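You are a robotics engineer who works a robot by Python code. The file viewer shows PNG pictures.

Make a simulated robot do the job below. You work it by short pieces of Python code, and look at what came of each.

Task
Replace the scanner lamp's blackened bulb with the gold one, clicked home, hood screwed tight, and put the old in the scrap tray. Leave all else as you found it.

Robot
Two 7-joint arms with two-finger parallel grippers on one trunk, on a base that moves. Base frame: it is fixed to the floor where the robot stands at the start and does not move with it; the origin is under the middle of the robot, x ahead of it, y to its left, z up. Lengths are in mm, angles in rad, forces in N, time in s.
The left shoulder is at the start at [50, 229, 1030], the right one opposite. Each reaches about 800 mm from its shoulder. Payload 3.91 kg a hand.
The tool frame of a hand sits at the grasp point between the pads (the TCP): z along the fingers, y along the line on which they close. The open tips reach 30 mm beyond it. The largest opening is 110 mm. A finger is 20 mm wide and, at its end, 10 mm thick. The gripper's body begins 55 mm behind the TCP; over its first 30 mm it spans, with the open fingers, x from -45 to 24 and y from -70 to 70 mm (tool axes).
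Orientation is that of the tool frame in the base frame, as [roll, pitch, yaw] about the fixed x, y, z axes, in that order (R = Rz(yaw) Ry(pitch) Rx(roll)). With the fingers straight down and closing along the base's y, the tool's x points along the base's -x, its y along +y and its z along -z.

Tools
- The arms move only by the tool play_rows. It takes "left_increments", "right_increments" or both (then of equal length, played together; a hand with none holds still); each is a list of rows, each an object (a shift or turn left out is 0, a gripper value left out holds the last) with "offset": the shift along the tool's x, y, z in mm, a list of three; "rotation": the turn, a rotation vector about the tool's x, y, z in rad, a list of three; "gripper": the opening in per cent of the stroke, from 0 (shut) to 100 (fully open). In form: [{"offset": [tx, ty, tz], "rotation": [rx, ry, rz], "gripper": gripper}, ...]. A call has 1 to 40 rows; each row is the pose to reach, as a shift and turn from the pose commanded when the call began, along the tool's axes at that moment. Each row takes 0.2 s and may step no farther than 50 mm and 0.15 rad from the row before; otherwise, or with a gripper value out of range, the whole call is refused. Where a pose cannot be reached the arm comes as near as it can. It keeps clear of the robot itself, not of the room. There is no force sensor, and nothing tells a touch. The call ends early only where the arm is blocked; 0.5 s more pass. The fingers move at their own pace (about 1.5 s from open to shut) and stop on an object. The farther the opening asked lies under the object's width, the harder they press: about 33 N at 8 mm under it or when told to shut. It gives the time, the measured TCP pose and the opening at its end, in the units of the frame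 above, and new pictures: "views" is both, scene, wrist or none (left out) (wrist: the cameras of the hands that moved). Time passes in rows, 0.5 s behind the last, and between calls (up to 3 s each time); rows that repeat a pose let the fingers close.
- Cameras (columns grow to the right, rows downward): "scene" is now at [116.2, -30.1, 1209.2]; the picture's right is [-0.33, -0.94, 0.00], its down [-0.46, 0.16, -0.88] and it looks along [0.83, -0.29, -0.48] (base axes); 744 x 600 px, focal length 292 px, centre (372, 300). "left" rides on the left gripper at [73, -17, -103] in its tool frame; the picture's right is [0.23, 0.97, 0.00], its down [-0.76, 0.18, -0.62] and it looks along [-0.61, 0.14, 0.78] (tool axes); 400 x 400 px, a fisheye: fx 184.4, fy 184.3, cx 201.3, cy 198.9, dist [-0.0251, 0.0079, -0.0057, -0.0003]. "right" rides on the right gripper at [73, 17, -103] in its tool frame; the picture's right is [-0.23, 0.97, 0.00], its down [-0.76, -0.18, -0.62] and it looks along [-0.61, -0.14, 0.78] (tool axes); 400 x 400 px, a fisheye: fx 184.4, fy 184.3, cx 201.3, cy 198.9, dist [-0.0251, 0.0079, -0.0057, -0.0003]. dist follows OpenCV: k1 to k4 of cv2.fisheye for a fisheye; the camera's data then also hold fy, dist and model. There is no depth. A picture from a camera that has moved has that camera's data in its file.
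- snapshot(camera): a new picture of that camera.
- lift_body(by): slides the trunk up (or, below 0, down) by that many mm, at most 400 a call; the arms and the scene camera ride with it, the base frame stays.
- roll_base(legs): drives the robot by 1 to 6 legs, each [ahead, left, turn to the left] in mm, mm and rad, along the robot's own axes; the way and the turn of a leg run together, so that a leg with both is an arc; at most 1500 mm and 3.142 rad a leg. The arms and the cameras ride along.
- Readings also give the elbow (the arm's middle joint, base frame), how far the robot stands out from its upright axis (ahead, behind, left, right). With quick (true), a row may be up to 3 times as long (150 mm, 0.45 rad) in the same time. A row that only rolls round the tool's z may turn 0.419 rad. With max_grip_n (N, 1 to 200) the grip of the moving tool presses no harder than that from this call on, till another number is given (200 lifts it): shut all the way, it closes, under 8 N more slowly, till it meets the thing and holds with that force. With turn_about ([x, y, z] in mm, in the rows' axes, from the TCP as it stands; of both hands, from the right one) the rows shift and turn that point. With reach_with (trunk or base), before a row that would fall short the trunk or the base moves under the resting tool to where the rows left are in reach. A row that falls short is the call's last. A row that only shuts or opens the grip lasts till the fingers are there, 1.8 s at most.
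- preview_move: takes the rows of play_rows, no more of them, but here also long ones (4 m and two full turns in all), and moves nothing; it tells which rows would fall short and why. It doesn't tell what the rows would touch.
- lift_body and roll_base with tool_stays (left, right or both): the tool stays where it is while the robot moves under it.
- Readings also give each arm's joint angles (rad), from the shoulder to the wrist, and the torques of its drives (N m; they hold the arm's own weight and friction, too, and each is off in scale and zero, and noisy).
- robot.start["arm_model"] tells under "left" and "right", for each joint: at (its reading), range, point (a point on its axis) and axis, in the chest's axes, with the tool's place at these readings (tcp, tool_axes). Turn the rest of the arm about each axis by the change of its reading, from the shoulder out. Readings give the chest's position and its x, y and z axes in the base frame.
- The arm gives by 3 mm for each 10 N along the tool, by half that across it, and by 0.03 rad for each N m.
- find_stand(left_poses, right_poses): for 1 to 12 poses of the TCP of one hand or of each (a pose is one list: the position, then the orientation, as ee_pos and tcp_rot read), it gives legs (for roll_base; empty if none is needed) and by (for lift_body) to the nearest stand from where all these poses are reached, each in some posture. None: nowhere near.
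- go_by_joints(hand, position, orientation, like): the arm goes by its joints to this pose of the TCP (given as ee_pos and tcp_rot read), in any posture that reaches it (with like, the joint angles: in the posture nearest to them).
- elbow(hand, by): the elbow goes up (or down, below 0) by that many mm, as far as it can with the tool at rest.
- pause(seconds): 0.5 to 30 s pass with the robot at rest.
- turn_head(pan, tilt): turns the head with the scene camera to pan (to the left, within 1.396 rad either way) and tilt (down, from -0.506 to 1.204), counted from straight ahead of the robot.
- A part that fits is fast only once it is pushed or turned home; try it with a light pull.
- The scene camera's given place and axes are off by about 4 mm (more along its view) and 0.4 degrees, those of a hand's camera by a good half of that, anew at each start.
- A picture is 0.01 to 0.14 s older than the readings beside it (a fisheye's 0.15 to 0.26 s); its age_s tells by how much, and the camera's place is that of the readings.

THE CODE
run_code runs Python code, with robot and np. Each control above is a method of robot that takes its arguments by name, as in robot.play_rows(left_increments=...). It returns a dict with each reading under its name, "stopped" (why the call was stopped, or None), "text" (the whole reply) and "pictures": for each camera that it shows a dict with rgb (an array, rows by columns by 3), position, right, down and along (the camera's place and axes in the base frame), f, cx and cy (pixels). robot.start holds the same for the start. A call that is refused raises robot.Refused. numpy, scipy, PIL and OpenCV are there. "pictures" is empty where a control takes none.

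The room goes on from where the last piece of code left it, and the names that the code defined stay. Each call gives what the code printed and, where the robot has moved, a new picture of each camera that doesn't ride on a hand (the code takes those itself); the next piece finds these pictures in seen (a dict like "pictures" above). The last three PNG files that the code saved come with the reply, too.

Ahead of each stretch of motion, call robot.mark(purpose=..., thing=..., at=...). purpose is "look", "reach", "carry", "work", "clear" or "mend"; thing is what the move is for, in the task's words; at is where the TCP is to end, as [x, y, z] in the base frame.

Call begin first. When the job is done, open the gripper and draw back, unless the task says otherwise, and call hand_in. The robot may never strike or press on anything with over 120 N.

Request:
begin()

```text
The code runs in /workdir/runs/start0.
clock: 0.0
left_ee_pos: [502.6, 140.3, 1123.6]
left_tcp_rot: [-3.141, 0.001, 3.141]
left_gripper_width: 109.9
left_joint angles: [2.098, 0.372, -1.508, 1.094, -1.225, 2.011, -2.325]
left_joint torques: [13.82, -3.15, 1.74, 0.06, 0.11, 0.08, 0.12]
left_elbow: [302.6, 324.7, 1180.1]
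right_ee_pos: [365.6, -251.8, 1132.6]
right_tcp_rot: [-3.141, 0.0, 3.141]
right_gripper_width: 109.7
right_joint angles: [-0.264, 2.417, 0.773, 1.71, -0.705, 1.728, -2.475]
right_joint torques: [7.0, 4.56, 4.27, -3.92, 0.05, -0.01, 0.01]
right_elbow: [128.3, -424.5, 1256.6]
trunk travel left (down, up): [-250.0, 253.0]
robot x, y, heading: [-0.5, 1.0, 0.001]
stands out: [551.0, 295.0, 388.0, 499.0]
chest position: [0.5, 0.3, 1030.4]
chest axes: [[1.0, 0.0, 0.0], [0.0, 1.0, 0.0], [0.0, 0.0, 1.0]]
head pan, tilt: [-0.333, 0.504]
at 0 s; pictures: scene
```

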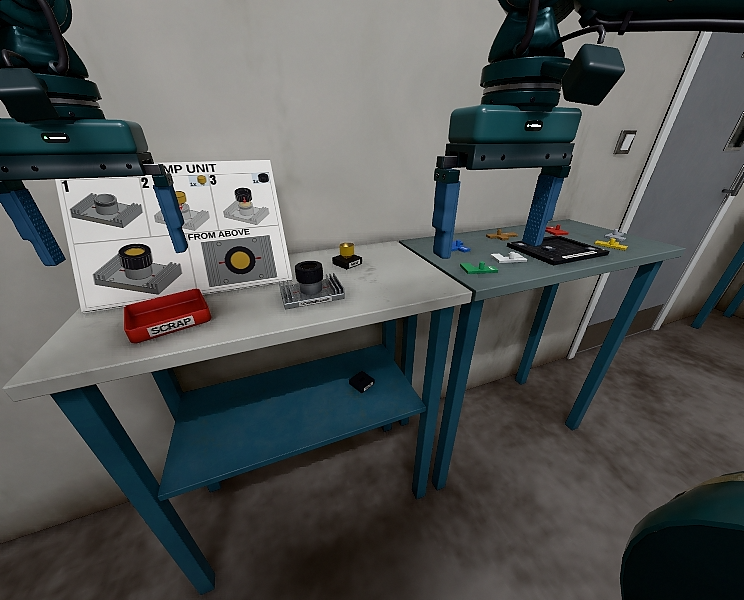

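```python
from PIL import Image
import cv2, json
s=robot.start
print(s.keys())
print(s['text'])
p=s['pictures']['scene']
print({k:v for k,v in p.items() if k!='rgb'})
print(s['arm_model'])
im=Image.fromarray(p['rgb'])
im.crop((50,140,310,320)).resize((1300,900),Image.LANCZOS).save('a.png')
im.crop((260,220,400,330)).resize((1260,990),Image.LANCZOS).save('b.png')
for c in ['left','right']:
    r=robot.snapshot(camera=c)
    globals()['s_'+c]=r['pictures'][c]
    print({k:v for k,v in r['pictures'][c].items() if k!='rgb'})
Image.fromarray(np.hstack([s_left['rgb'],s_right['rgb']])).resize((1600,800),Image.LANCZOS).save('c.png')
```

```text
dict_keys(['stopped', 'text', 'clock', 'left_ee_pos', 'left_tcp_rot', 'left_gripper_width', 'left_joint angles', 'left_joint torques', 'left_elbow', 'right_ee_pos', 'right_tcp_rot', 'right_gripper_width', 'right_joint angles', 'right_joint torques', 'right_elbow', 'trunk travel left (down, up)', 'robot x, y, heading', 'stands out', 'chest position', 'chest axes', 'head pan, tilt', 'pictures', 'arm_model'])
clock: 0.0
left_ee_pos: [502.6, 140.3, 1123.6]
left_tcp_rot: [-3.141, 0.001, 3.141]
left_gripper_width: 109.9
left_joint angles: [2.098, 0.372, -1.508, 1.094, -1.225, 2.011, -2.325]
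left_joint torques: [13.82, -3.15, 1.74, 0.06, 0.11, 0.08, 0.12]
left_elbow: [302.6, 324.7, 1180.1]
right_ee_pos: [365.6, -251.8, 1132.6]
right_tcp_rot: [-3.141, 0.0, 3.141]
right_gripper_width: 109.7
right_joint angles: [-0.264, 2.417, 0.773, 1.71, -0.705, 1.728, -2.475]
right_joint torques: [7.0, 4.56, 4.27, -3.92, 0.05, -0.01, 0.01]
right_elbow: [128.3, -424.5, 1256.6]
trunk travel left (down, up): [-250.0, 253.0]
robot x, y, heading: [-0.5, 1.0, 0.001]
stands out: [551.0, 295.0, 388.0, 499.0]
chest position: [0.5, 0.3, 1030.4]
chest axes: [[1.0, 0.0, 0.0], [0.0, 1.0, 0.0], [0.0, 0.0, 1.0]]
head pan, tilt: [-0.333, 0.504]
{'position': array([ 116.2,  -30.1, 1209.2]), 'right': array([-0.3277, -0.9448,  0.    ]), 'down': array([-0.4562,  0.1582, -0.8757]), 'along': array([ 0.8273, -0.287 , -0.4829]), 'f': 291.9, 'cx': 372.0, 'cy': 300.0, 'age_s': 0.092}
{'left': {'at': [2.09771, 0.37158, -1.50744, 1.09362, -1.22505, 2.00992, -2.3253], 'range': [[-1.15192, 2.96706], [-0.40143, 2.56563], [-2.56563, 2.56563], [0.03491, 2.51327], [-2.86234, 2.86234], [-2.00713, 2.00713], [-3.00197, 3.00197]], 'point': [[50.0, 164.6, 0.0], [50.0, 229.0, 0.0], [124.9, 262.8, 43.6], [305.3, 323.0, 150.0], [376.5, 274.7, 197.0], [503.0, 140.2, 283.9], [503.0, 140.2, 228.9]], 'axis': [[0.0, -1.0, 0.0], [-0.5029, 0.0, 0.8643], [-0.8053, -0.3632, -0.4686], [0.5218, -0.059, -0.851], [-0.6199, 0.6592, -0.4257], [0.7283, 0.6853, 0.0007], [-0.001, 0.0, 1.0]], 'slides': [False, False, False, False, False, False, False], 'tcp': [503.1, 140.2, 93.9], 'tool_axes': [[-1.0, -0.0005, -0.001], [-0.0005, 1.0, 0.0], [0.001, 0.0, -1.0]]}, 'right': {'at': [-0.26337, 2.41728, 0.77388, 1.71112, -0.70441, 1.7277, -2.47435], 'range': [[-1.15192, 2.96706], [-0.40143, 2.56563], [-2.56563, 2.56563], [0.03491, 2.51327],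 [-2.86234, 2.86234], [-2.00713, 2.00713], [-3.00197, 3.00197]], 'point': [[50.0, -164.6, 0.0], [50.0, -229.0, 0.0], [68.1, -290.6, 67.3], [126.7, -423.9, 229.4], [207.3, -376.9, 259.5], [365.5, -252.3, 291.6], [365.6, -252.3, 236.6]], 'axis': [[0.0, -1.0, 0.0], [-0.9655, 0.0, 0.2603], [0.1949, -0.6626, 0.7232], [-0.5514, 0.5357, 0.6395], [0.7759, 0.611, 0.1572], [-0.6187, 0.7856, 0.0], [0.0007, 0.0005, -1.0]], 'slides': [False, False, False, False, False, False, False], 'tcp': [365.7, -252.2, 101.6], 'tool_axes': [[-1.0, 0.0002, -0.0007], [0.0002, 1.0, 0.0005], [0.0007, 0.0005, -1.0]]}}
{'position': array([ 430.3,  122.4, 1227.9]), 'right': array([-0.226 ,  0.9741, -0.    ]), 'down': array([0.7606, 0.1764, 0.6247]), 'along': array([ 0.6086,  0.1411, -0.7809]), 'f': 184.4, 'cx': 201.3, 'cy': 198.9, 'fy': 184.3, 'dist': array([-0.0251,  0.0079, -0.0057, -0.0003]), 'model': 'fisheye', 'age_s': 0.18}
{'position': array([ 292.9, -236.2, 1234.9]), 'right': array([0.2264, 0.974 , 0.0012]), 'down': array([ 0.7617, -0.1778,  0.6231]), 'along': array([ 0.6071, -0.1402, -0.7821]), 'f': 184.4, 'cx': 201.3, 'cy': 198.9, 'fy': 184.3, 'dist': array([-0.0251,  0.0079, -0.0057, -0.0003]), 'model': 'fisheye', 'age_s': 0.185}
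at 0 s; pictures: a.png, b.png, c.png
```

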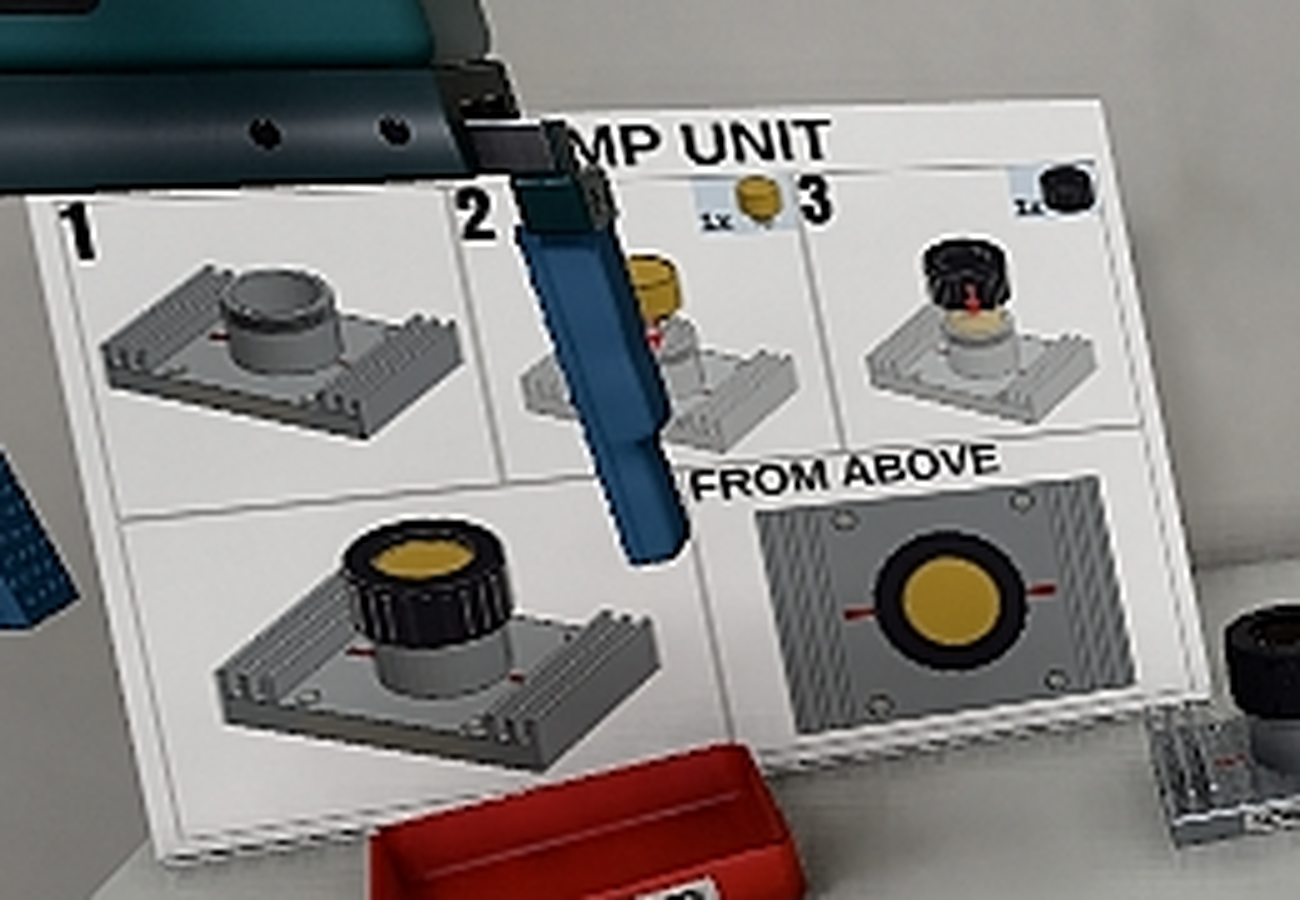

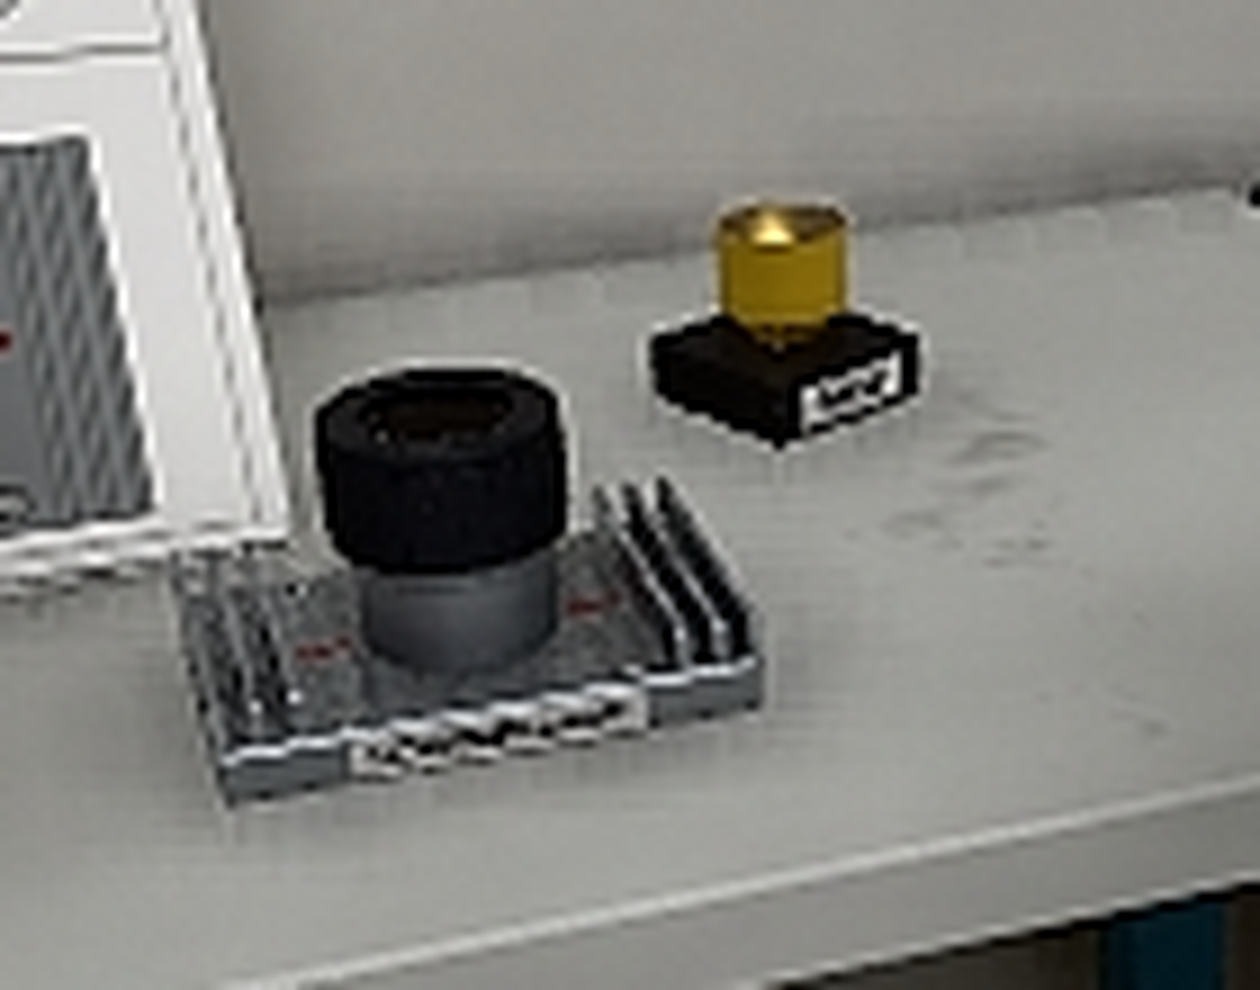

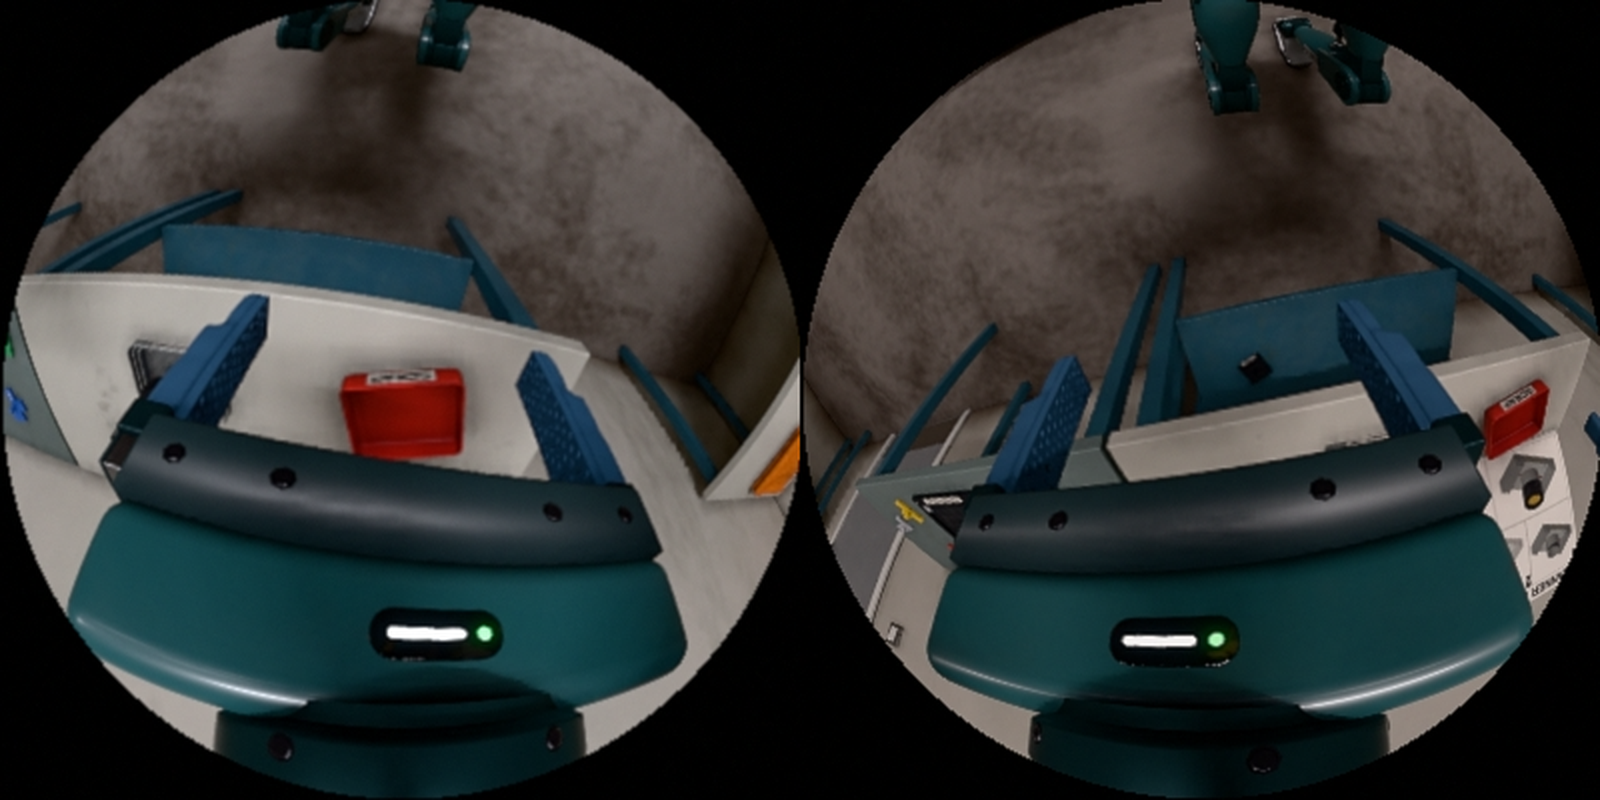

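```python
from scipy.spatial.transform import Rotation as Rot
from scipy.optimize import least_squares
def ray(p,u,v):
    if p.get('model')=='fisheye':
        K=np.array([[p['f'],0,p['cx']],[0,p['fy'],p['cy']],[0,0,1.]])
        x=(u-p['cx'])/p['f']; y=(v-p['cy'])/p['fy']
        td=np.hypot(x,y); t=td; k=p['dist']
        for i in range(30):
            t=td/(1+k[0]*t**2+k[1]*t**4+k[2]*t**6+k[3]*t**8)
        d=np.array([np.sin(t)*x/td,np.sin(t)*y/td,np.cos(t)]) if td>1e-9 else np.array([0,0,1.])
    else:
        d=np.array([(u-p['cx'])/p['f'],(v-p['cy'])/p['f'],1.])
    w=d[0]*np.array(p['right'])+d[1]*np.array(p['down'])+d[2]*np.array(p['along'])
    return w/np.linalg.norm(w)
def proj(p,X):
    X=np.atleast_2d(np.array(X,float))-p['position']
    c=np.stack([X@p['right'],X@p['down'],X@p['along']],1)
    if p.get('model')=='fisheye':
        r=np.hypot(c[:,0],c[:,1]); t=np.arctan2(r,c[:,2]); k=p['dist']
        td=t*(1+k[0]*t**2+k[1]*t**4+k[2]*t**6+k[3]*t**8)
        return np.stack([p['cx']+p['f']*td*c[:,0]/r,p['cy']+p['fy']*td*c[:,1]/r],1)
    return np.stack([p['cx']+p['f']*c[:,0]/c[:,2],p['cy']+p['f']*c[:,1]/c[:,2]],1)
def onz(p,u,v,z):
    d=ray(p,u,v); return p['position']+d*(z-p['position'][2])/d[2]
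def tri(obs):
    A=np.zeros((3,3));b=np.zeros(3)
    for p,u,v in obs:
        d=ray(p,u,v);M=np.eye(3)-np.outer(d,d);A+=M;b+=M@p['position']
    X=np.linalg.solve(A,b)
    return X,[np.round(proj(p,X)[0]-[u,v],1) for p,u,v in obs]
def crop(p,box,sc,name,grid=10):
    from PIL import ImageDraw
    rgb=p['rgb'] if isinstance(p,dict) else p
    im=Image.fromarray(rgb).crop(box); im=im.resize((im.width*sc,im.height*sc),Image.BICUBIC)
    if grid:
        d=ImageDraw.Draw(im)
        for x in range((box[0]//grid+1)*grid,box[2],grid):
            X=(x-box[0]+.5)*sc; d.line([X,0,X,8],fill=(255,255,0)); d.text((X+2,8),str(x),fill=(255,255,0))
        for y in range((box[1]//grid+1)*grid,box[3],grid):
            Y=(y-box[1]+.5)*sc; d.line([0,Y,8,Y],fill=(255,255,0)); d.text((10,Y-4),str(y),fill=(255,255,0))
    if name: im.save(name)
    return im
p0=s['pictures']['scene']
crop(p0,(0,270,230,410),6,'a.png')
crop(s_left,(150,140,310,250),8,'b.png')
crop(s_right,(290,150,400,270),8,'c.png')
```

```text
at 0 s; pictures: a.png, b.png, c.png
```

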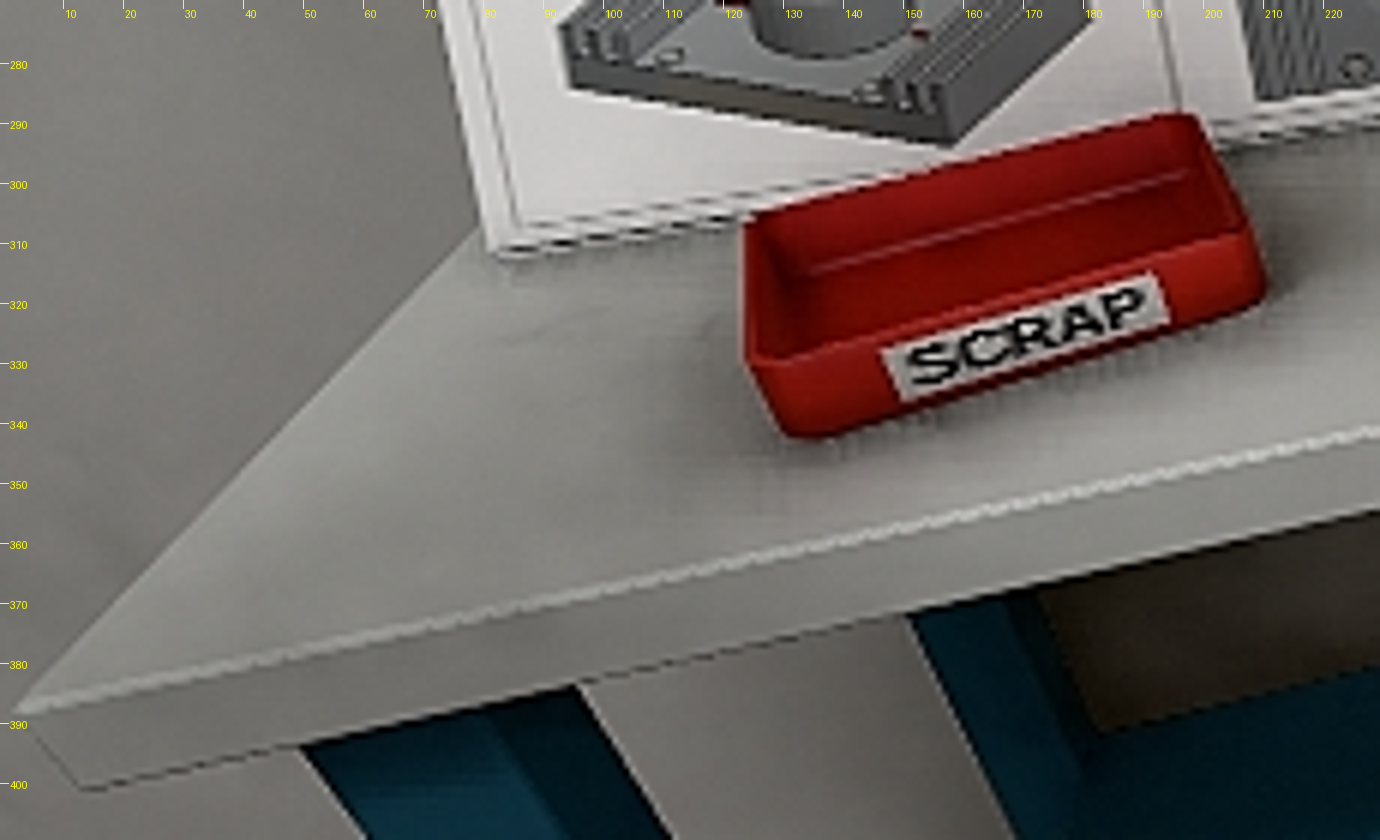

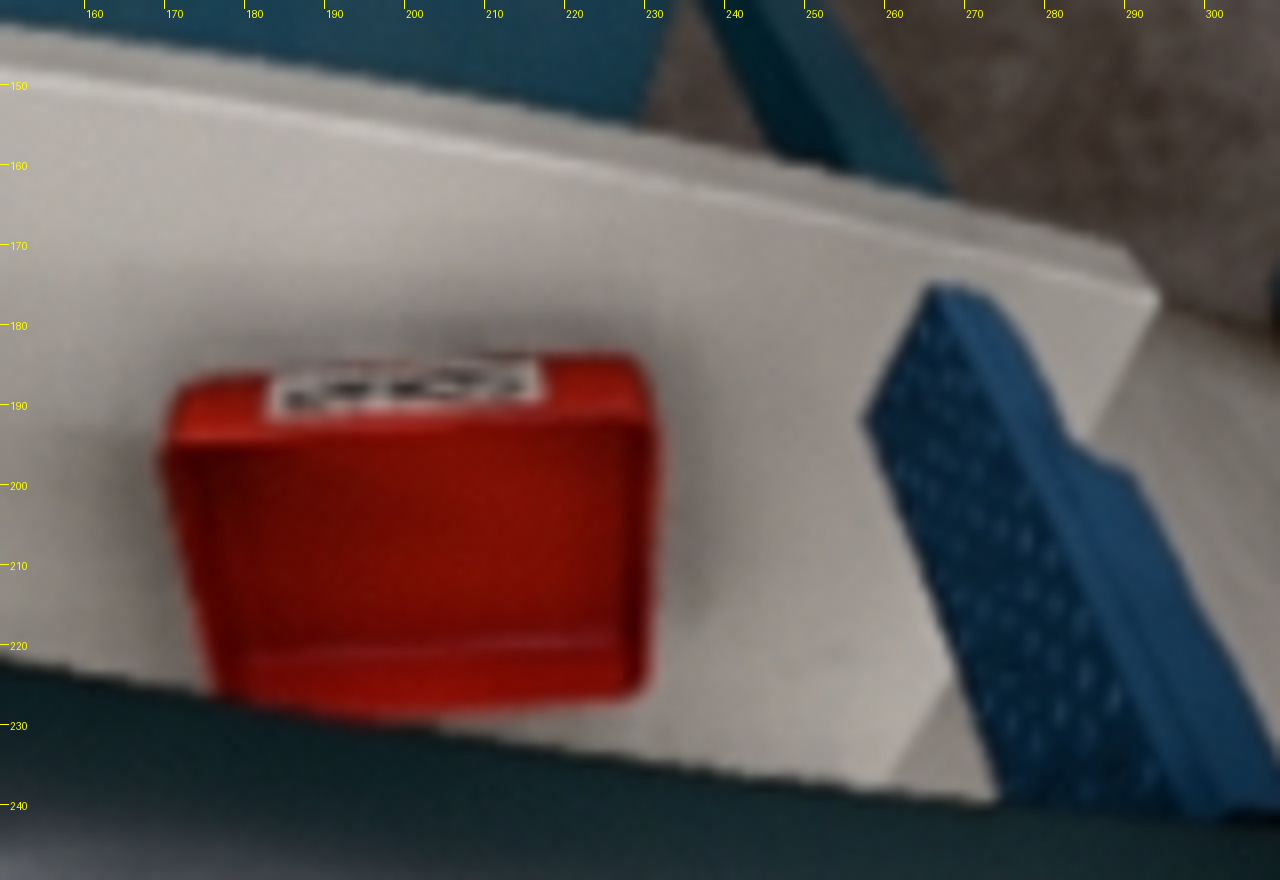

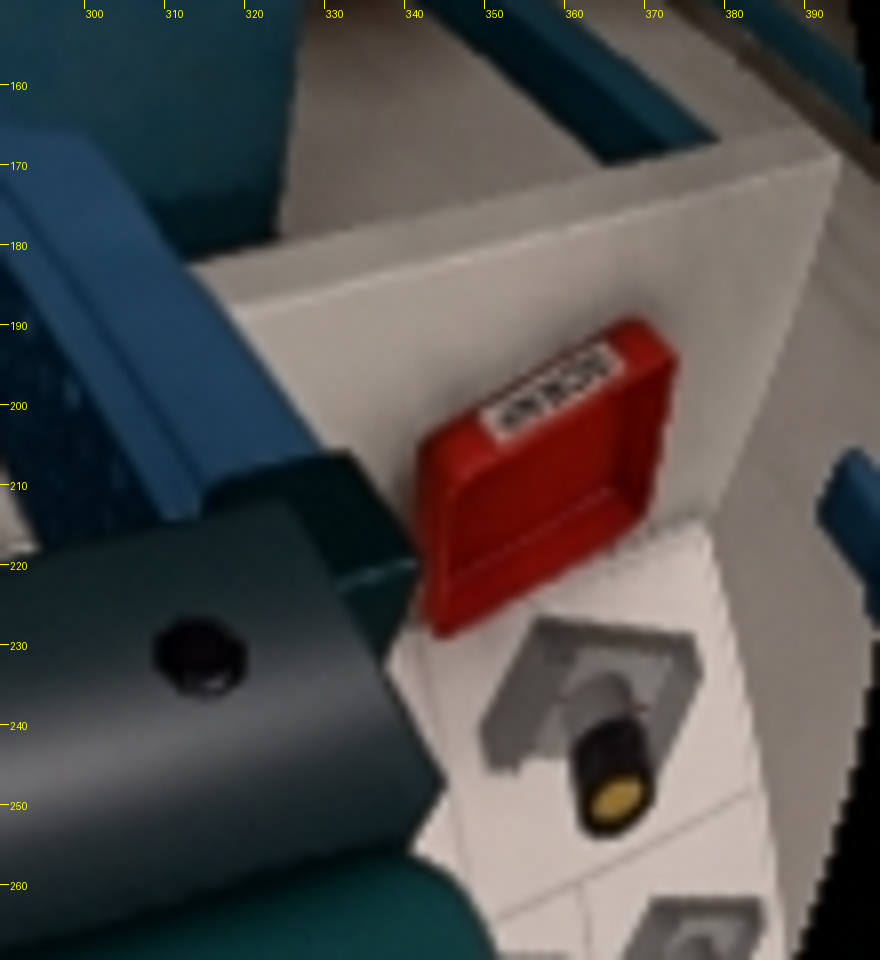

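```python
print(tri([(p0,2,388),(s_left,294.5,176.7),(s_right,394.3,169)]))
print(tri([(p0,146,327.5),(s_left,217.7,189.5),(s_right,367.5,195)]))
print(tri([(p0,192,315),(s_left,183,192),(s_right,351.7,205)]))
print(tri([(p0,150,336.3),(s_left,216.3,184.3),(s_right,365,192)]))
print(tri([(p0,472,291.5),(s_right,(1110-800)/2,448/2)]))
for z in (830,840,850):
    print(z,[onz(p0,u,v,z).round() for u,v in [(2,388),(472,291.5),(400,240),(285.5,309),(344.5,298.5),(346.5,269.5),(362,262),(332.5,263),(168,320)]])
```

```text
(array([573.37150574, 369.63763464, 902.04004199]), [array([-3.9, -0.4]), array([-1. , -0.4]), array([-0.3, -0. ])])
(array([631.96457104, 201.1373534 , 928.28546865]), [array([-2. ,  0.3]), array([-0.9, -0.5]), array([-0.2,  0.4])])
(array([654.91461738, 135.02728095, 927.39552914]), [array([-1.7, -0.2]), array([-0.6, -0.3]), array([-0.4,  0. ])])
(array([630.19978146, 199.63569059, 912.816436  ]), [array([-2. , -0.6]), array([-0.4, -0.5]), array([-0.5, -0. ])])
(array([ 597.10689413, -432.87224485,  909.31429455]), [array([-1.1, -0.6]), array([-0.9, -0.7])])
830 [array([677., 456., 830.]), array([ 720., -540.,  830.]), array([1230., -544.,  830.]), array([793., -32., 830.]), array([ 798., -188.,  830.]), array([ 992., -244.,  830.]), array([1039., -313.,  830.]), array([1064., -213.,  830.]), array([832., 238., 830.])]
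840 [array([662., 444., 840.]), array([ 704., -527.,  840.]), array([1201., -530.,  840.]), array([775., -32., 840.]), array([ 780., -184.,  840.]), array([ 969., -239.,  840.]), array([1015., -306.,  840.]), array([1039., -208.,  840.]), array([813., 231., 840.])]
850 [array([648., 431., 850.]), array([ 688., -513.,  850.]), array([1171., -516.,  850.]), array([757., -32., 850.]), array([ 762., -179.,  850.]), array([ 945., -233.,  850.]), array([ 991., -298.,  850.]), array([1014., -203.,  850.]), array([794., 224., 850.])]
at 0 s; pictures: none, as the robot has not moved
```

```python
for z in (900,905):
    print(z,[onz(p0,u,v,z).round() for u,v in [(2,388),(472,291.5),(400,240),(285.5,309),(344.5,298.5),(346.5,269.5),(362,262),(332.5,263),(168,320),(80,311),(291,280)]])
crop(p0,(270,230,380,320),12,'a.png')
crop(s_left,(40,150,140,250),10,'b.png')
crop(p0,(335,355,395,405),12,'c.png')
```

```text
900 [array([574., 367., 900.]), array([ 609., -446.,  900.]), array([1024., -449.,  900.]), array([668., -31., 900.]), array([ 672., -159.,  900.]), array([ 830., -205.,  900.]), array([ 869., -261.,  900.]), array([ 889., -179.,  900.]), array([700., 189., 900.]), array([798., 368., 900.]), array([810., -56., 900.])]
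905 [array([566., 360., 905.]), array([ 601., -439.,  905.]), array([1010., -442.,  905.]), array([659., -31., 905.]), array([ 663., -157.,  905.]), array([ 818., -202.,  905.]), array([ 857., -257.,  905.]), array([ 876., -177.,  905.]), array([691., 185., 905.]), array([787., 361., 905.]), array([799., -56., 905.])]
at 0 s; pictures: a.png, b.png, c.png
```

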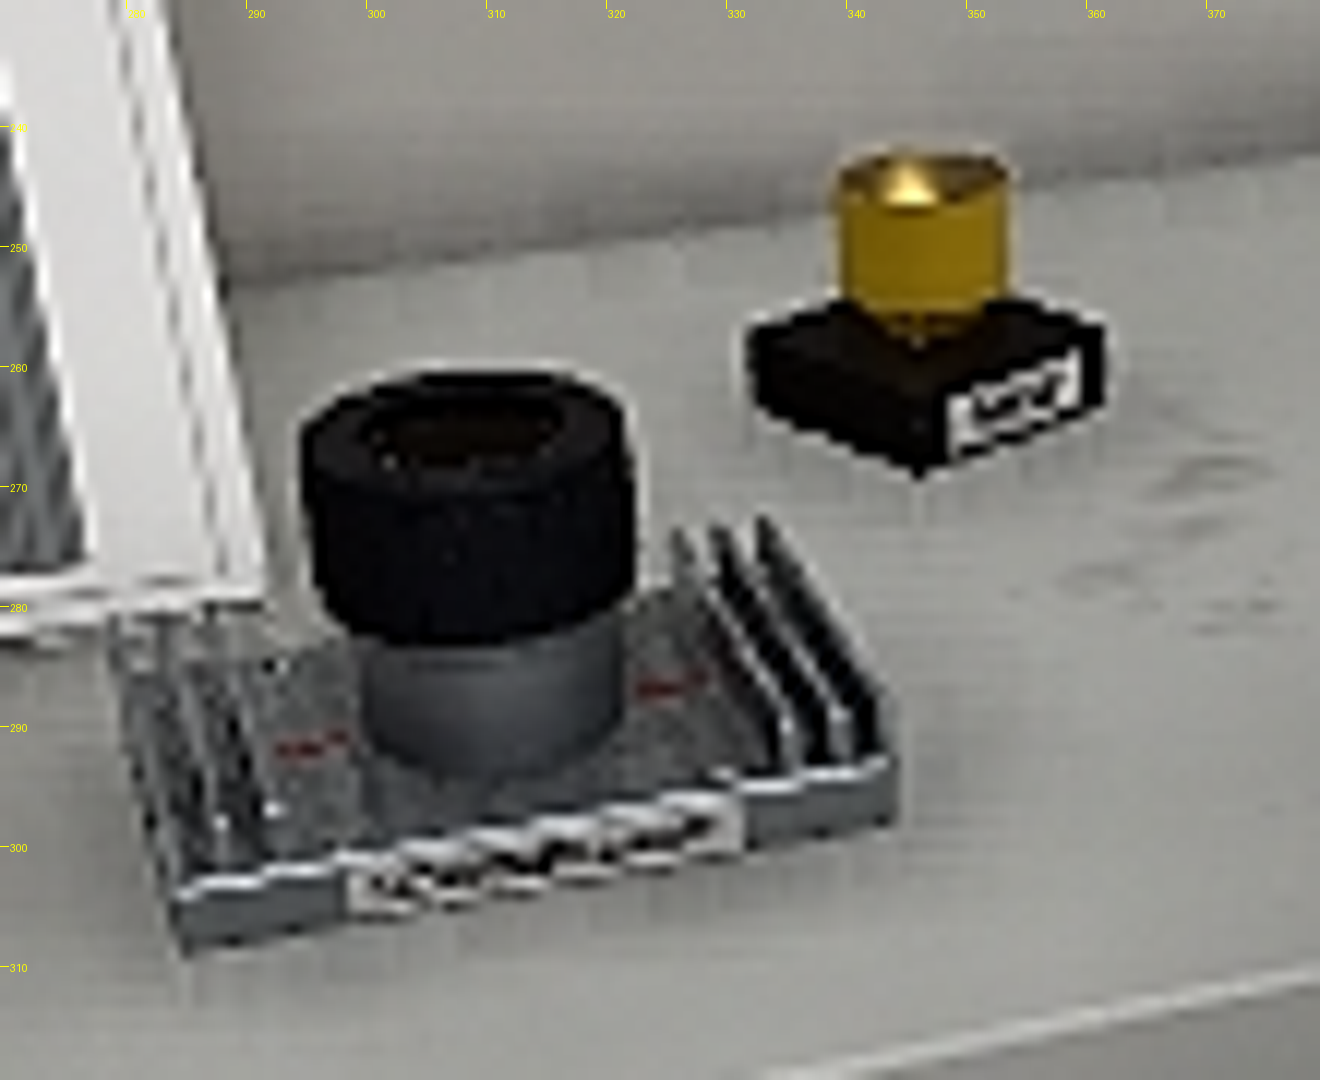

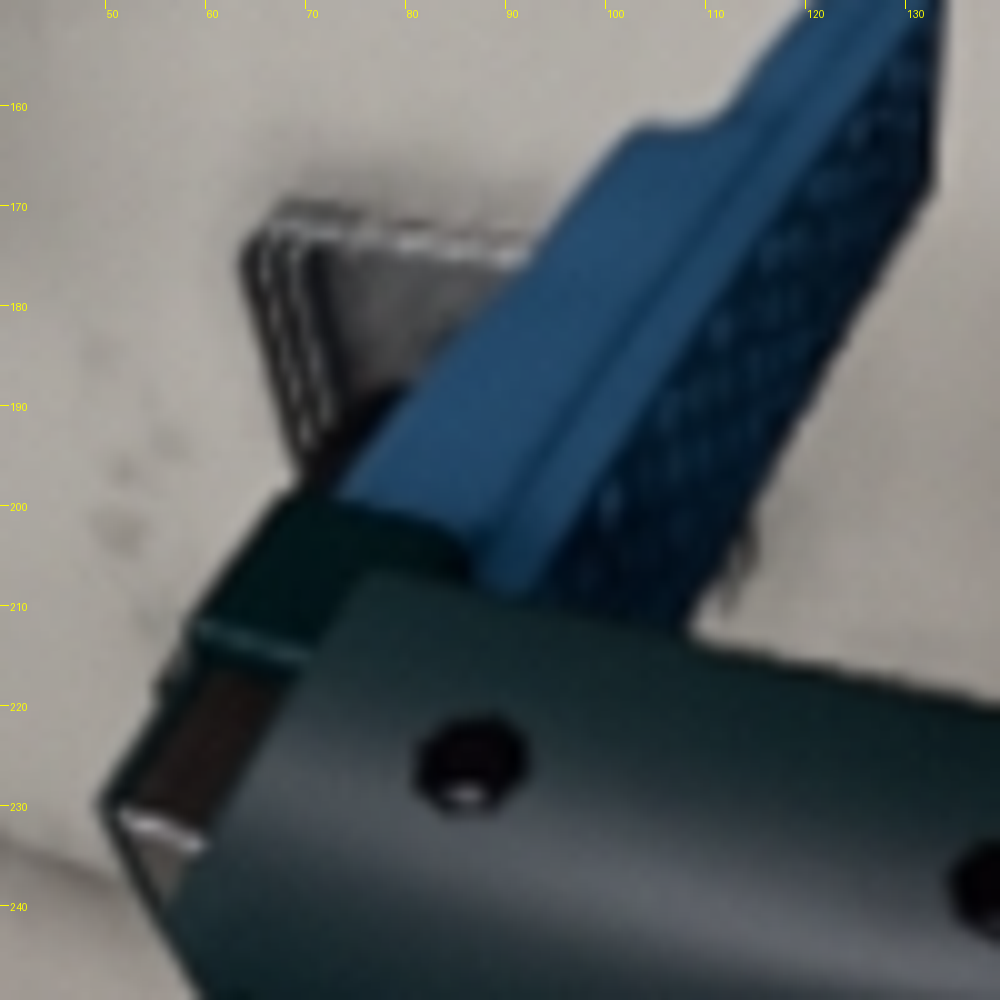

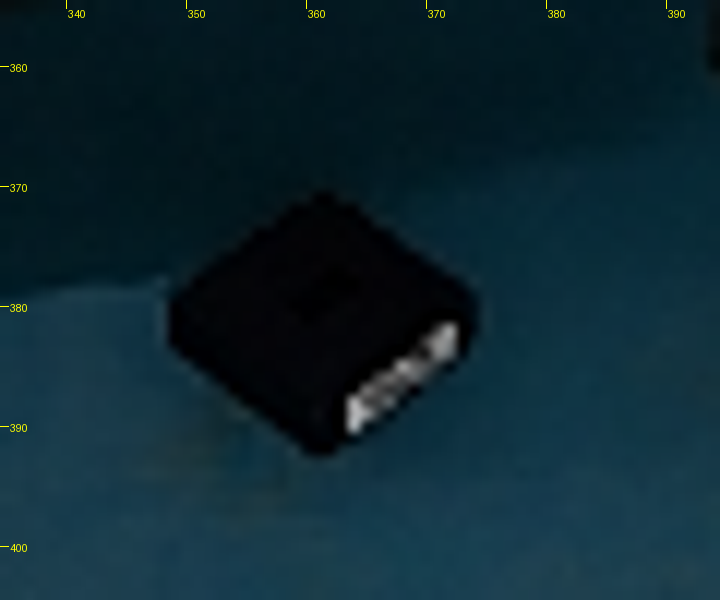

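```python
AM=s['arm_model']
def fk(h,q,all=False):
    m=AM[h];R=np.eye(3);t=np.zeros(3);pts=[];axs=[]
    for i in range(7):
        a=np.array(m['axis'][i]);a=a/np.linalg.norm(a);p=np.array(m['point'][i])
        pts.append(R@p+t);axs.append(R@a)
        Ri=Rot.from_rotvec(a*(q[i]-m['at'][i])).as_matrix()
        t=R@(p-Ri@p)+t;R=R@Ri
    P=R@np.array(m['tcp'])+t;RR=R@np.array(m['tool_axes']).T
    return (P,RR,np.array(pts),np.array(axs)) if all else (P,RR)
def Rdown(psi):
    # fingers down; psi=0: start orientation (camera toward robot); psi>0 = ccw seen from above
    return Rot.from_euler('z',psi).as_matrix()@np.diag([-1.,1,-1])
def ik(h,P,R,q0,w=0.02):
    rg=np.array(AM[h]['range'])
    def f(q):
        p,r=fk(h,q)
        return np.r_[(p-P)/100,Rot.from_matrix(r@R.T).as_rotvec()*2,w*(q-q0)]
    r=least_squares(f,np.clip(q0,rg[:,0]+.021,rg[:,1]-.021),bounds=(rg[:,0]+.02,rg[:,1]-.02))
    return r.x,np.linalg.norm(r.fun[:6])*100
ql=np.array(s['left_joint angles']);qr=np.array(s['right_joint angles'])
np.set_printoptions(precision=3,suppress=True,linewidth=160)
print(fk('left',ql),fk('right',qr))
for lift in (0,100,180):
  for name,X in dict(lamp=(712,-93,965),bulb=(870,-215,950),tray=(690,185,950)).items():
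    for h,q0 in (('left',ql),('right',qr)):
        q,e=ik(h,np.array(X)-[220,-50,1030+lift],Rdown(0),q0)
        print(lift,name,h,q,round(e,1),(fk(h,q,True)[2][3]+[220,-50,1030+lift]).round())
d=ray(p0,270,160);print(p0['position']+d*(-54-p0['position'][1])/d[1], d)
```

```text
(array([502.943, 140.552,  93.886]), array([[-1.   , -0.001,  0.   ],
       [-0.001,  1.   ,  0.001],
       [-0.   ,  0.001, -1.   ]])) (array([ 366.03 , -252.649,  101.464]), array([[-1.   ,  0.001,  0.   ],
       [ 0.001,  1.   ,  0.001],
       [-0.   ,  0.001, -1.   ]]))
0 lamp left [ 1.855  0.03  -1.584  1.149 -1.309  1.681 -2.01 ] 0.0 [ 568.  168. 1117.]
0 lamp right [-1.132  2.546  1.381  1.74  -1.22   1.336 -2.03 ] 70.0 [ 514. -437. 1140.]
0 bulb left [ 1.752 -0.381 -1.571  0.353 -1.468  1.409 -2.399] 86.6 [ 546.   45. 1080.]
0 bulb right [-1.132  2.546  1.167  1.299 -1.204  1.244 -2.516] 86.5 [ 515. -438. 1136.]
0 tray left [ 1.857  0.842 -1.612  1.693 -1.36   1.719 -2.28 ] 0.0 [ 482.  397. 1092.]
0 tray right [-1.132  2.546  1.357  2.013 -1.288  0.736 -1.754] 264.9 [ 514. -437. 1140.]
100 lamp left [ 1.689  0.055 -1.663  1.241 -1.431  1.529 -1.965] 0.0 [ 579.  176. 1165.]
100 lamp right [-1.132  2.546  1.126  1.836 -1.28   1.057 -2.017] 78.2 [ 515. -438. 1236.]
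100 bulb left [ 1.576 -0.381 -1.572  0.368 -1.585  1.301 -2.39 ] 81.3 [ 550.   45. 1131.]
100 bulb right [-1.132  2.546  0.923  1.409 -1.157  0.969 -2.504] 97.3 [ 516. -440. 1232.]
100 tray left [ 1.698  0.87  -1.707  1.757 -1.497  1.517 -2.262] 0.0 [ 484.  403. 1155.]
100 tray right [-1.132  2.546  1.185  2.066 -1.378  0.614 -1.734] 279.9 [ 515. -438. 1237.]
180 lamp left [ 1.552  0.046 -1.729  1.226 -1.534  1.415 -1.962] 0.0 [ 580.  173. 1201.]
180 lamp right [-1.132  2.546  0.927  1.899 -1.351  0.821 -1.999] 99.6 [ 516. -440. 1312.]
180 bulb left [ 1.434 -0.381 -1.572  0.359 -1.682  1.191 -2.391] 84.4 [ 548.   45. 1172.]
180 bulb right [-1.132  2.546  0.749  1.5   -1.149  0.744 -2.486] 120.6 [ 515. -442. 1309.]
180 tray left [ 1.562  0.851 -1.78   1.731 -1.611  1.359 -2.257] 0.0 [ 489.  399. 1204.]
180 tray right [-1.132  2.546  1.052  2.099 -1.458  0.521 -1.714] 302.3 [ 515. -439. 1314.]
[ 963.714  -54.    1163.268] [ 0.998 -0.028 -0.054]
at 0 s; pictures: none, as the robot has not moved
```

```python
crop(s_left,(100,0,300,70),6,'a.png')
crop(s_right,(170,0,330,80),7,'b.png')
for z in (0,100,300):
    print(z,onz(s_left,221,35,z),onz(s_left,152,25,z),onz(s_right,217,57,z),onz(s_right,283,52,z))
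print('legs',onz(p0,205,594,0),onz(p0,420,499,0))
qrm=np.array([1.7,0.5,1.5,1.3,1.3,1.5,2.0])
for base in ([240,-130,1130],[270,-150,1130],[270,-150,1180]):
  print(base)
  for name,X in dict(lamp=(712,-93,965),bulb=(870,-215,950),bulbup=(870,-215,1050),tray=(690,185,950)).items():
    for h,q0 in (('left',ql),('right',qrm)):
        if h=='right' and name!='lamp': continue
        q,e=ik(h,np.array(X)-base,Rdown(0),q0)
        print(name,h,q,round(e,1),(fk(h,q,True)[2][3]+base).round())
def rpy(R): return Rot.from_matrix(R).as_euler('xyz').tolist()
print(robot.find_stand(left_poses=[[712,-93,965]+rpy(Rdown(0)),[870,-215,950]+rpy(Rdown(0)),[690,185,950]+rpy(Rdown(0))],right_poses=[[712,-93,965]+rpy(Rdown(0))])['text'])
```

```text
0 [117.337 172.642   0.   ] [ 113.7   -264.071    0.   ] [ 182.505 -109.624    0.   ] [179.808 338.07   -0.   ]
100 [142.824 168.551 100.   ] [ 139.484 -232.596  100.   ] [ 191.444 -119.874  100.   ] [188.966 291.567 100.   ]
300 [193.8   160.367 300.   ] [ 191.052 -169.648  300.   ] [ 209.324 -140.374  300.   ] [207.282 198.56  300.   ]
legs [608.154 335.673   0.   ] [ 633.968 -404.664    0.   ]
[240, -130, 1130]
lamp left [ 1.695  0.33  -1.657  1.547 -1.452  1.528 -1.932] 0.0 [ 588.  181. 1165.]
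lamp right [ 1.688 -0.381  2.546  0.262  0.915  1.775  2.982] 154.4 [ 582. -254. 1148.]
bulb left [ 1.588 -0.381 -1.583  0.226 -1.558  1.46  -2.534] 35.6 [ 570.  -35. 1134.]
bulbup left [ 1.763 -0.381 -1.579  0.211 -1.464  1.584 -2.542] 42.1 [ 565.  -35. 1184.]
tray left [ 1.728  1.09  -1.738  1.805 -1.507  1.527 -2.434] 0.0 [ 449.  365. 1152.]
[270, -150, 1130]
lamp left [ 1.702  0.426 -1.654  1.718 -1.457  1.526 -1.858] 0.0 [ 608.  189. 1166.]
lamp right [ 1.619 -0.381  2.546  0.124  0.914  1.841  2.982] 178.1 [ 612. -274. 1127.]
bulb left [ 1.594 -0.381 -1.611  0.221 -1.521  1.549 -2.54 ] 9.5 [ 600.  -55. 1136.]
bulbup left [ 1.773 -0.381 -1.592  0.203 -1.442  1.679 -2.549] 16.3 [ 595.  -55. 1186.]
tray left [ 1.751  1.207 -1.755  1.91  -1.516  1.536 -2.446] 0.0 [ 447.  362. 1149.]
[270, -150, 1180]
lamp left [ 1.611  0.422 -1.698  1.718 -1.551  1.456 -1.85 ] 0.0 [ 611.  188. 1189.]
lamp right [ 1.511 -0.381  2.546  0.126  0.908  1.741  2.982] 173.8 [ 610. -274. 1146.]
bulb left [ 1.503 -0.381 -1.617  0.219 -1.567  1.469 -2.54 ] 10.3 [ 600.  -55. 1160.]
bulbup left [ 1.684 -0.381 -1.601  0.215 -1.48   1.619 -2.542] 11.5 [ 599.  -55. 1211.]
tray left [ 1.666  1.198 -1.815  1.902 -1.588  1.413 -2.441] 0.0 [ 451.  361. 1188.]
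legs: [[375.0, -150.0, 0.0]]
by: 100.0
at 0 s; pictures: scene, a.png, b.png
```

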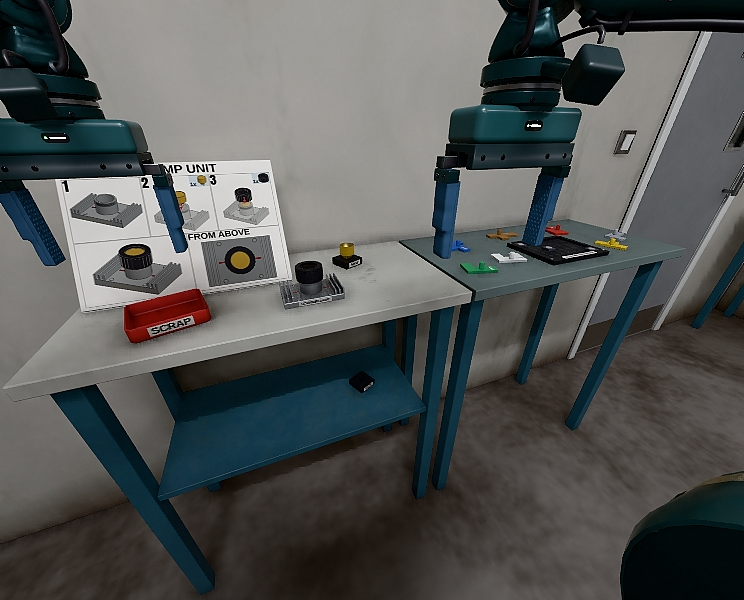

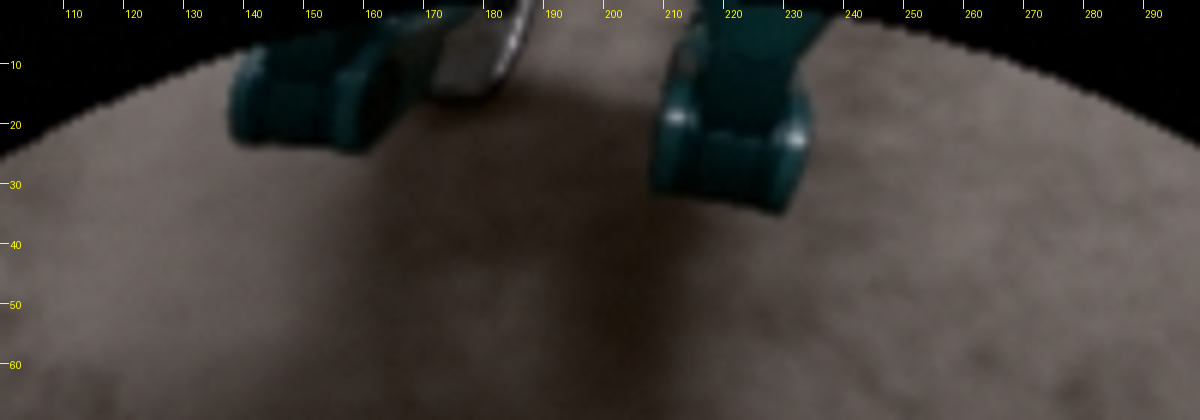

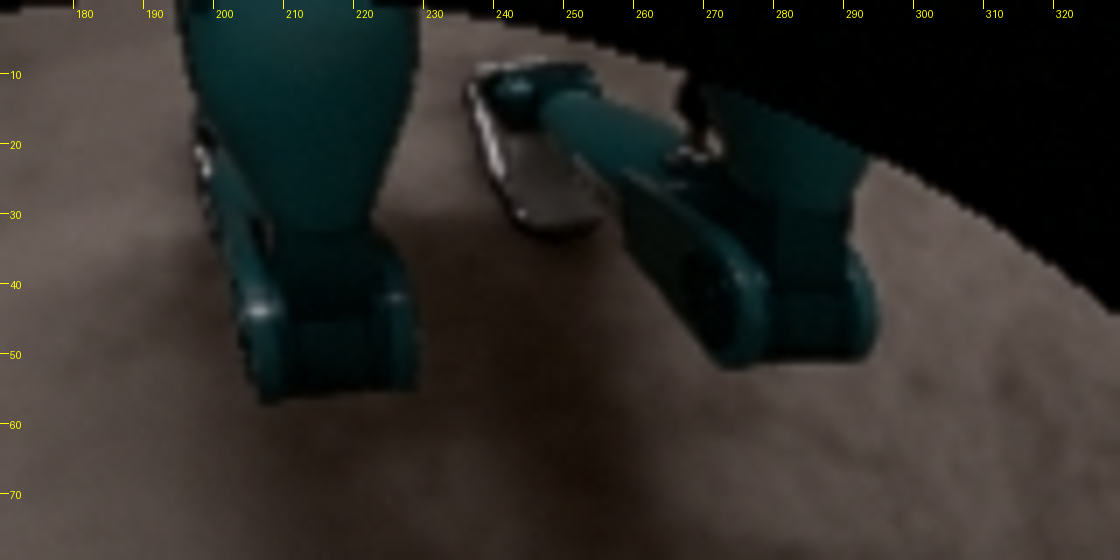

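```python
robot.mark(purpose="reach",thing="scanner lamp's hood",at=[832,-20,1223])
r=robot.lift_body(by=100);print(r['stopped'])
r=robot.roll_base(legs=[[330,-160,0]]);print(r['text'])
p1=r['pictures']['scene']
r=robot.turn_head(pan=0.12,tilt=0.78);print(r['text'])
p2=r['pictures']['scene']
l1=robot.snapshot(camera='left')['pictures']['left']
r1=robot.snapshot(camera='right')['pictures']['right']
Image.fromarray(np.hstack([l1['rgb'],r1['rgb']])).resize((1600,800),Image.LANCZOS).save('c.png')
Image.fromarray(p1['rgb']).save('a.png')
```

```text
None
clock: 4.4
left_ee_pos: [835.9, -18.1, 1223.6]
left_tcp_rot: [-3.141, 0.001, -3.14]
left_gripper_width: 109.9
left_joint angles: [2.098, 0.37, -1.503, 1.089, -1.229, 2.014, -2.327]
left_joint torques: [13.77, -2.96, 1.69, 0.02, 0.12, 0.08, 0.12]
left_elbow: [636.3, 163.6, 1277.9]
right_ee_pos: [698.6, -410.4, 1230.4]
right_tcp_rot: [-3.141, 0.0, -3.141]
right_gripper_width: 109.7
right_joint angles: [-0.264, 2.417, 0.777, 1.707, -0.703, 1.731, -2.475]
right_joint torques: [7.13, 4.32, 4.03, -4.17, 0.06, 0.04, 0.05]
right_elbow: [458.4, -586.4, 1358.7]
trunk travel left (down, up): [-349.0, 154.0]
robot x, y, heading: [332.3, -158.1, -0.0]
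stands out: [551.0, 295.0, 387.0, 499.0]
chest position: [331.7, -159.1, 1128.8]
chest axes: [[1.0, 0.0014, -0.0003], [-0.0014, 1.0, 0.0001], [0.0003, -0.0001, 1.0]]
head pan, tilt: [-0.333, 0.504]
clock: 5.7
left_ee_pos: [836.1, -18.2, 1223.8]
left_tcp_rot: [-3.141, 0.001, -3.14]
left_gripper_width: 109.9
left_joint angles: [2.098, 0.37, -1.503, 1.089, -1.229, 2.014, -2.327]
left_joint torques: [13.9, -3.32, 1.73, 0.03, 0.11, 0.07, 0.13]
left_elbow: [636.3, 163.6, 1277.9]
right_ee_pos: [698.8, -410.5, 1230.6]
right_tcp_rot: [-3.141, 0.0, -3.141]
right_gripper_width: 109.7
right_joint angles: [-0.264, 2.417, 0.777, 1.707, -0.703, 1.731, -2.475]
right_joint torques: [6.99, 4.07, 3.87, -3.99, 0.04, 0.01, 0.03]
right_elbow: [460.9, -582.8, 1358.9]
trunk travel left (down, up): [-349.0, 154.0]
robot x, y, heading: [332.7, -158.3, -0.0]
stands out: [551.0, 295.0, 387.0, 499.0]
chest position: [331.9, -159.2, 1128.8]
chest axes: [[1.0, 0.0014, 0.0], [-0.0014, 1.0, 0.0], [0.0, 0.0, 1.0]]
head pan, tilt: [0.119, 0.778]
at 6 s; pictures: scene, c.png, a.png
```

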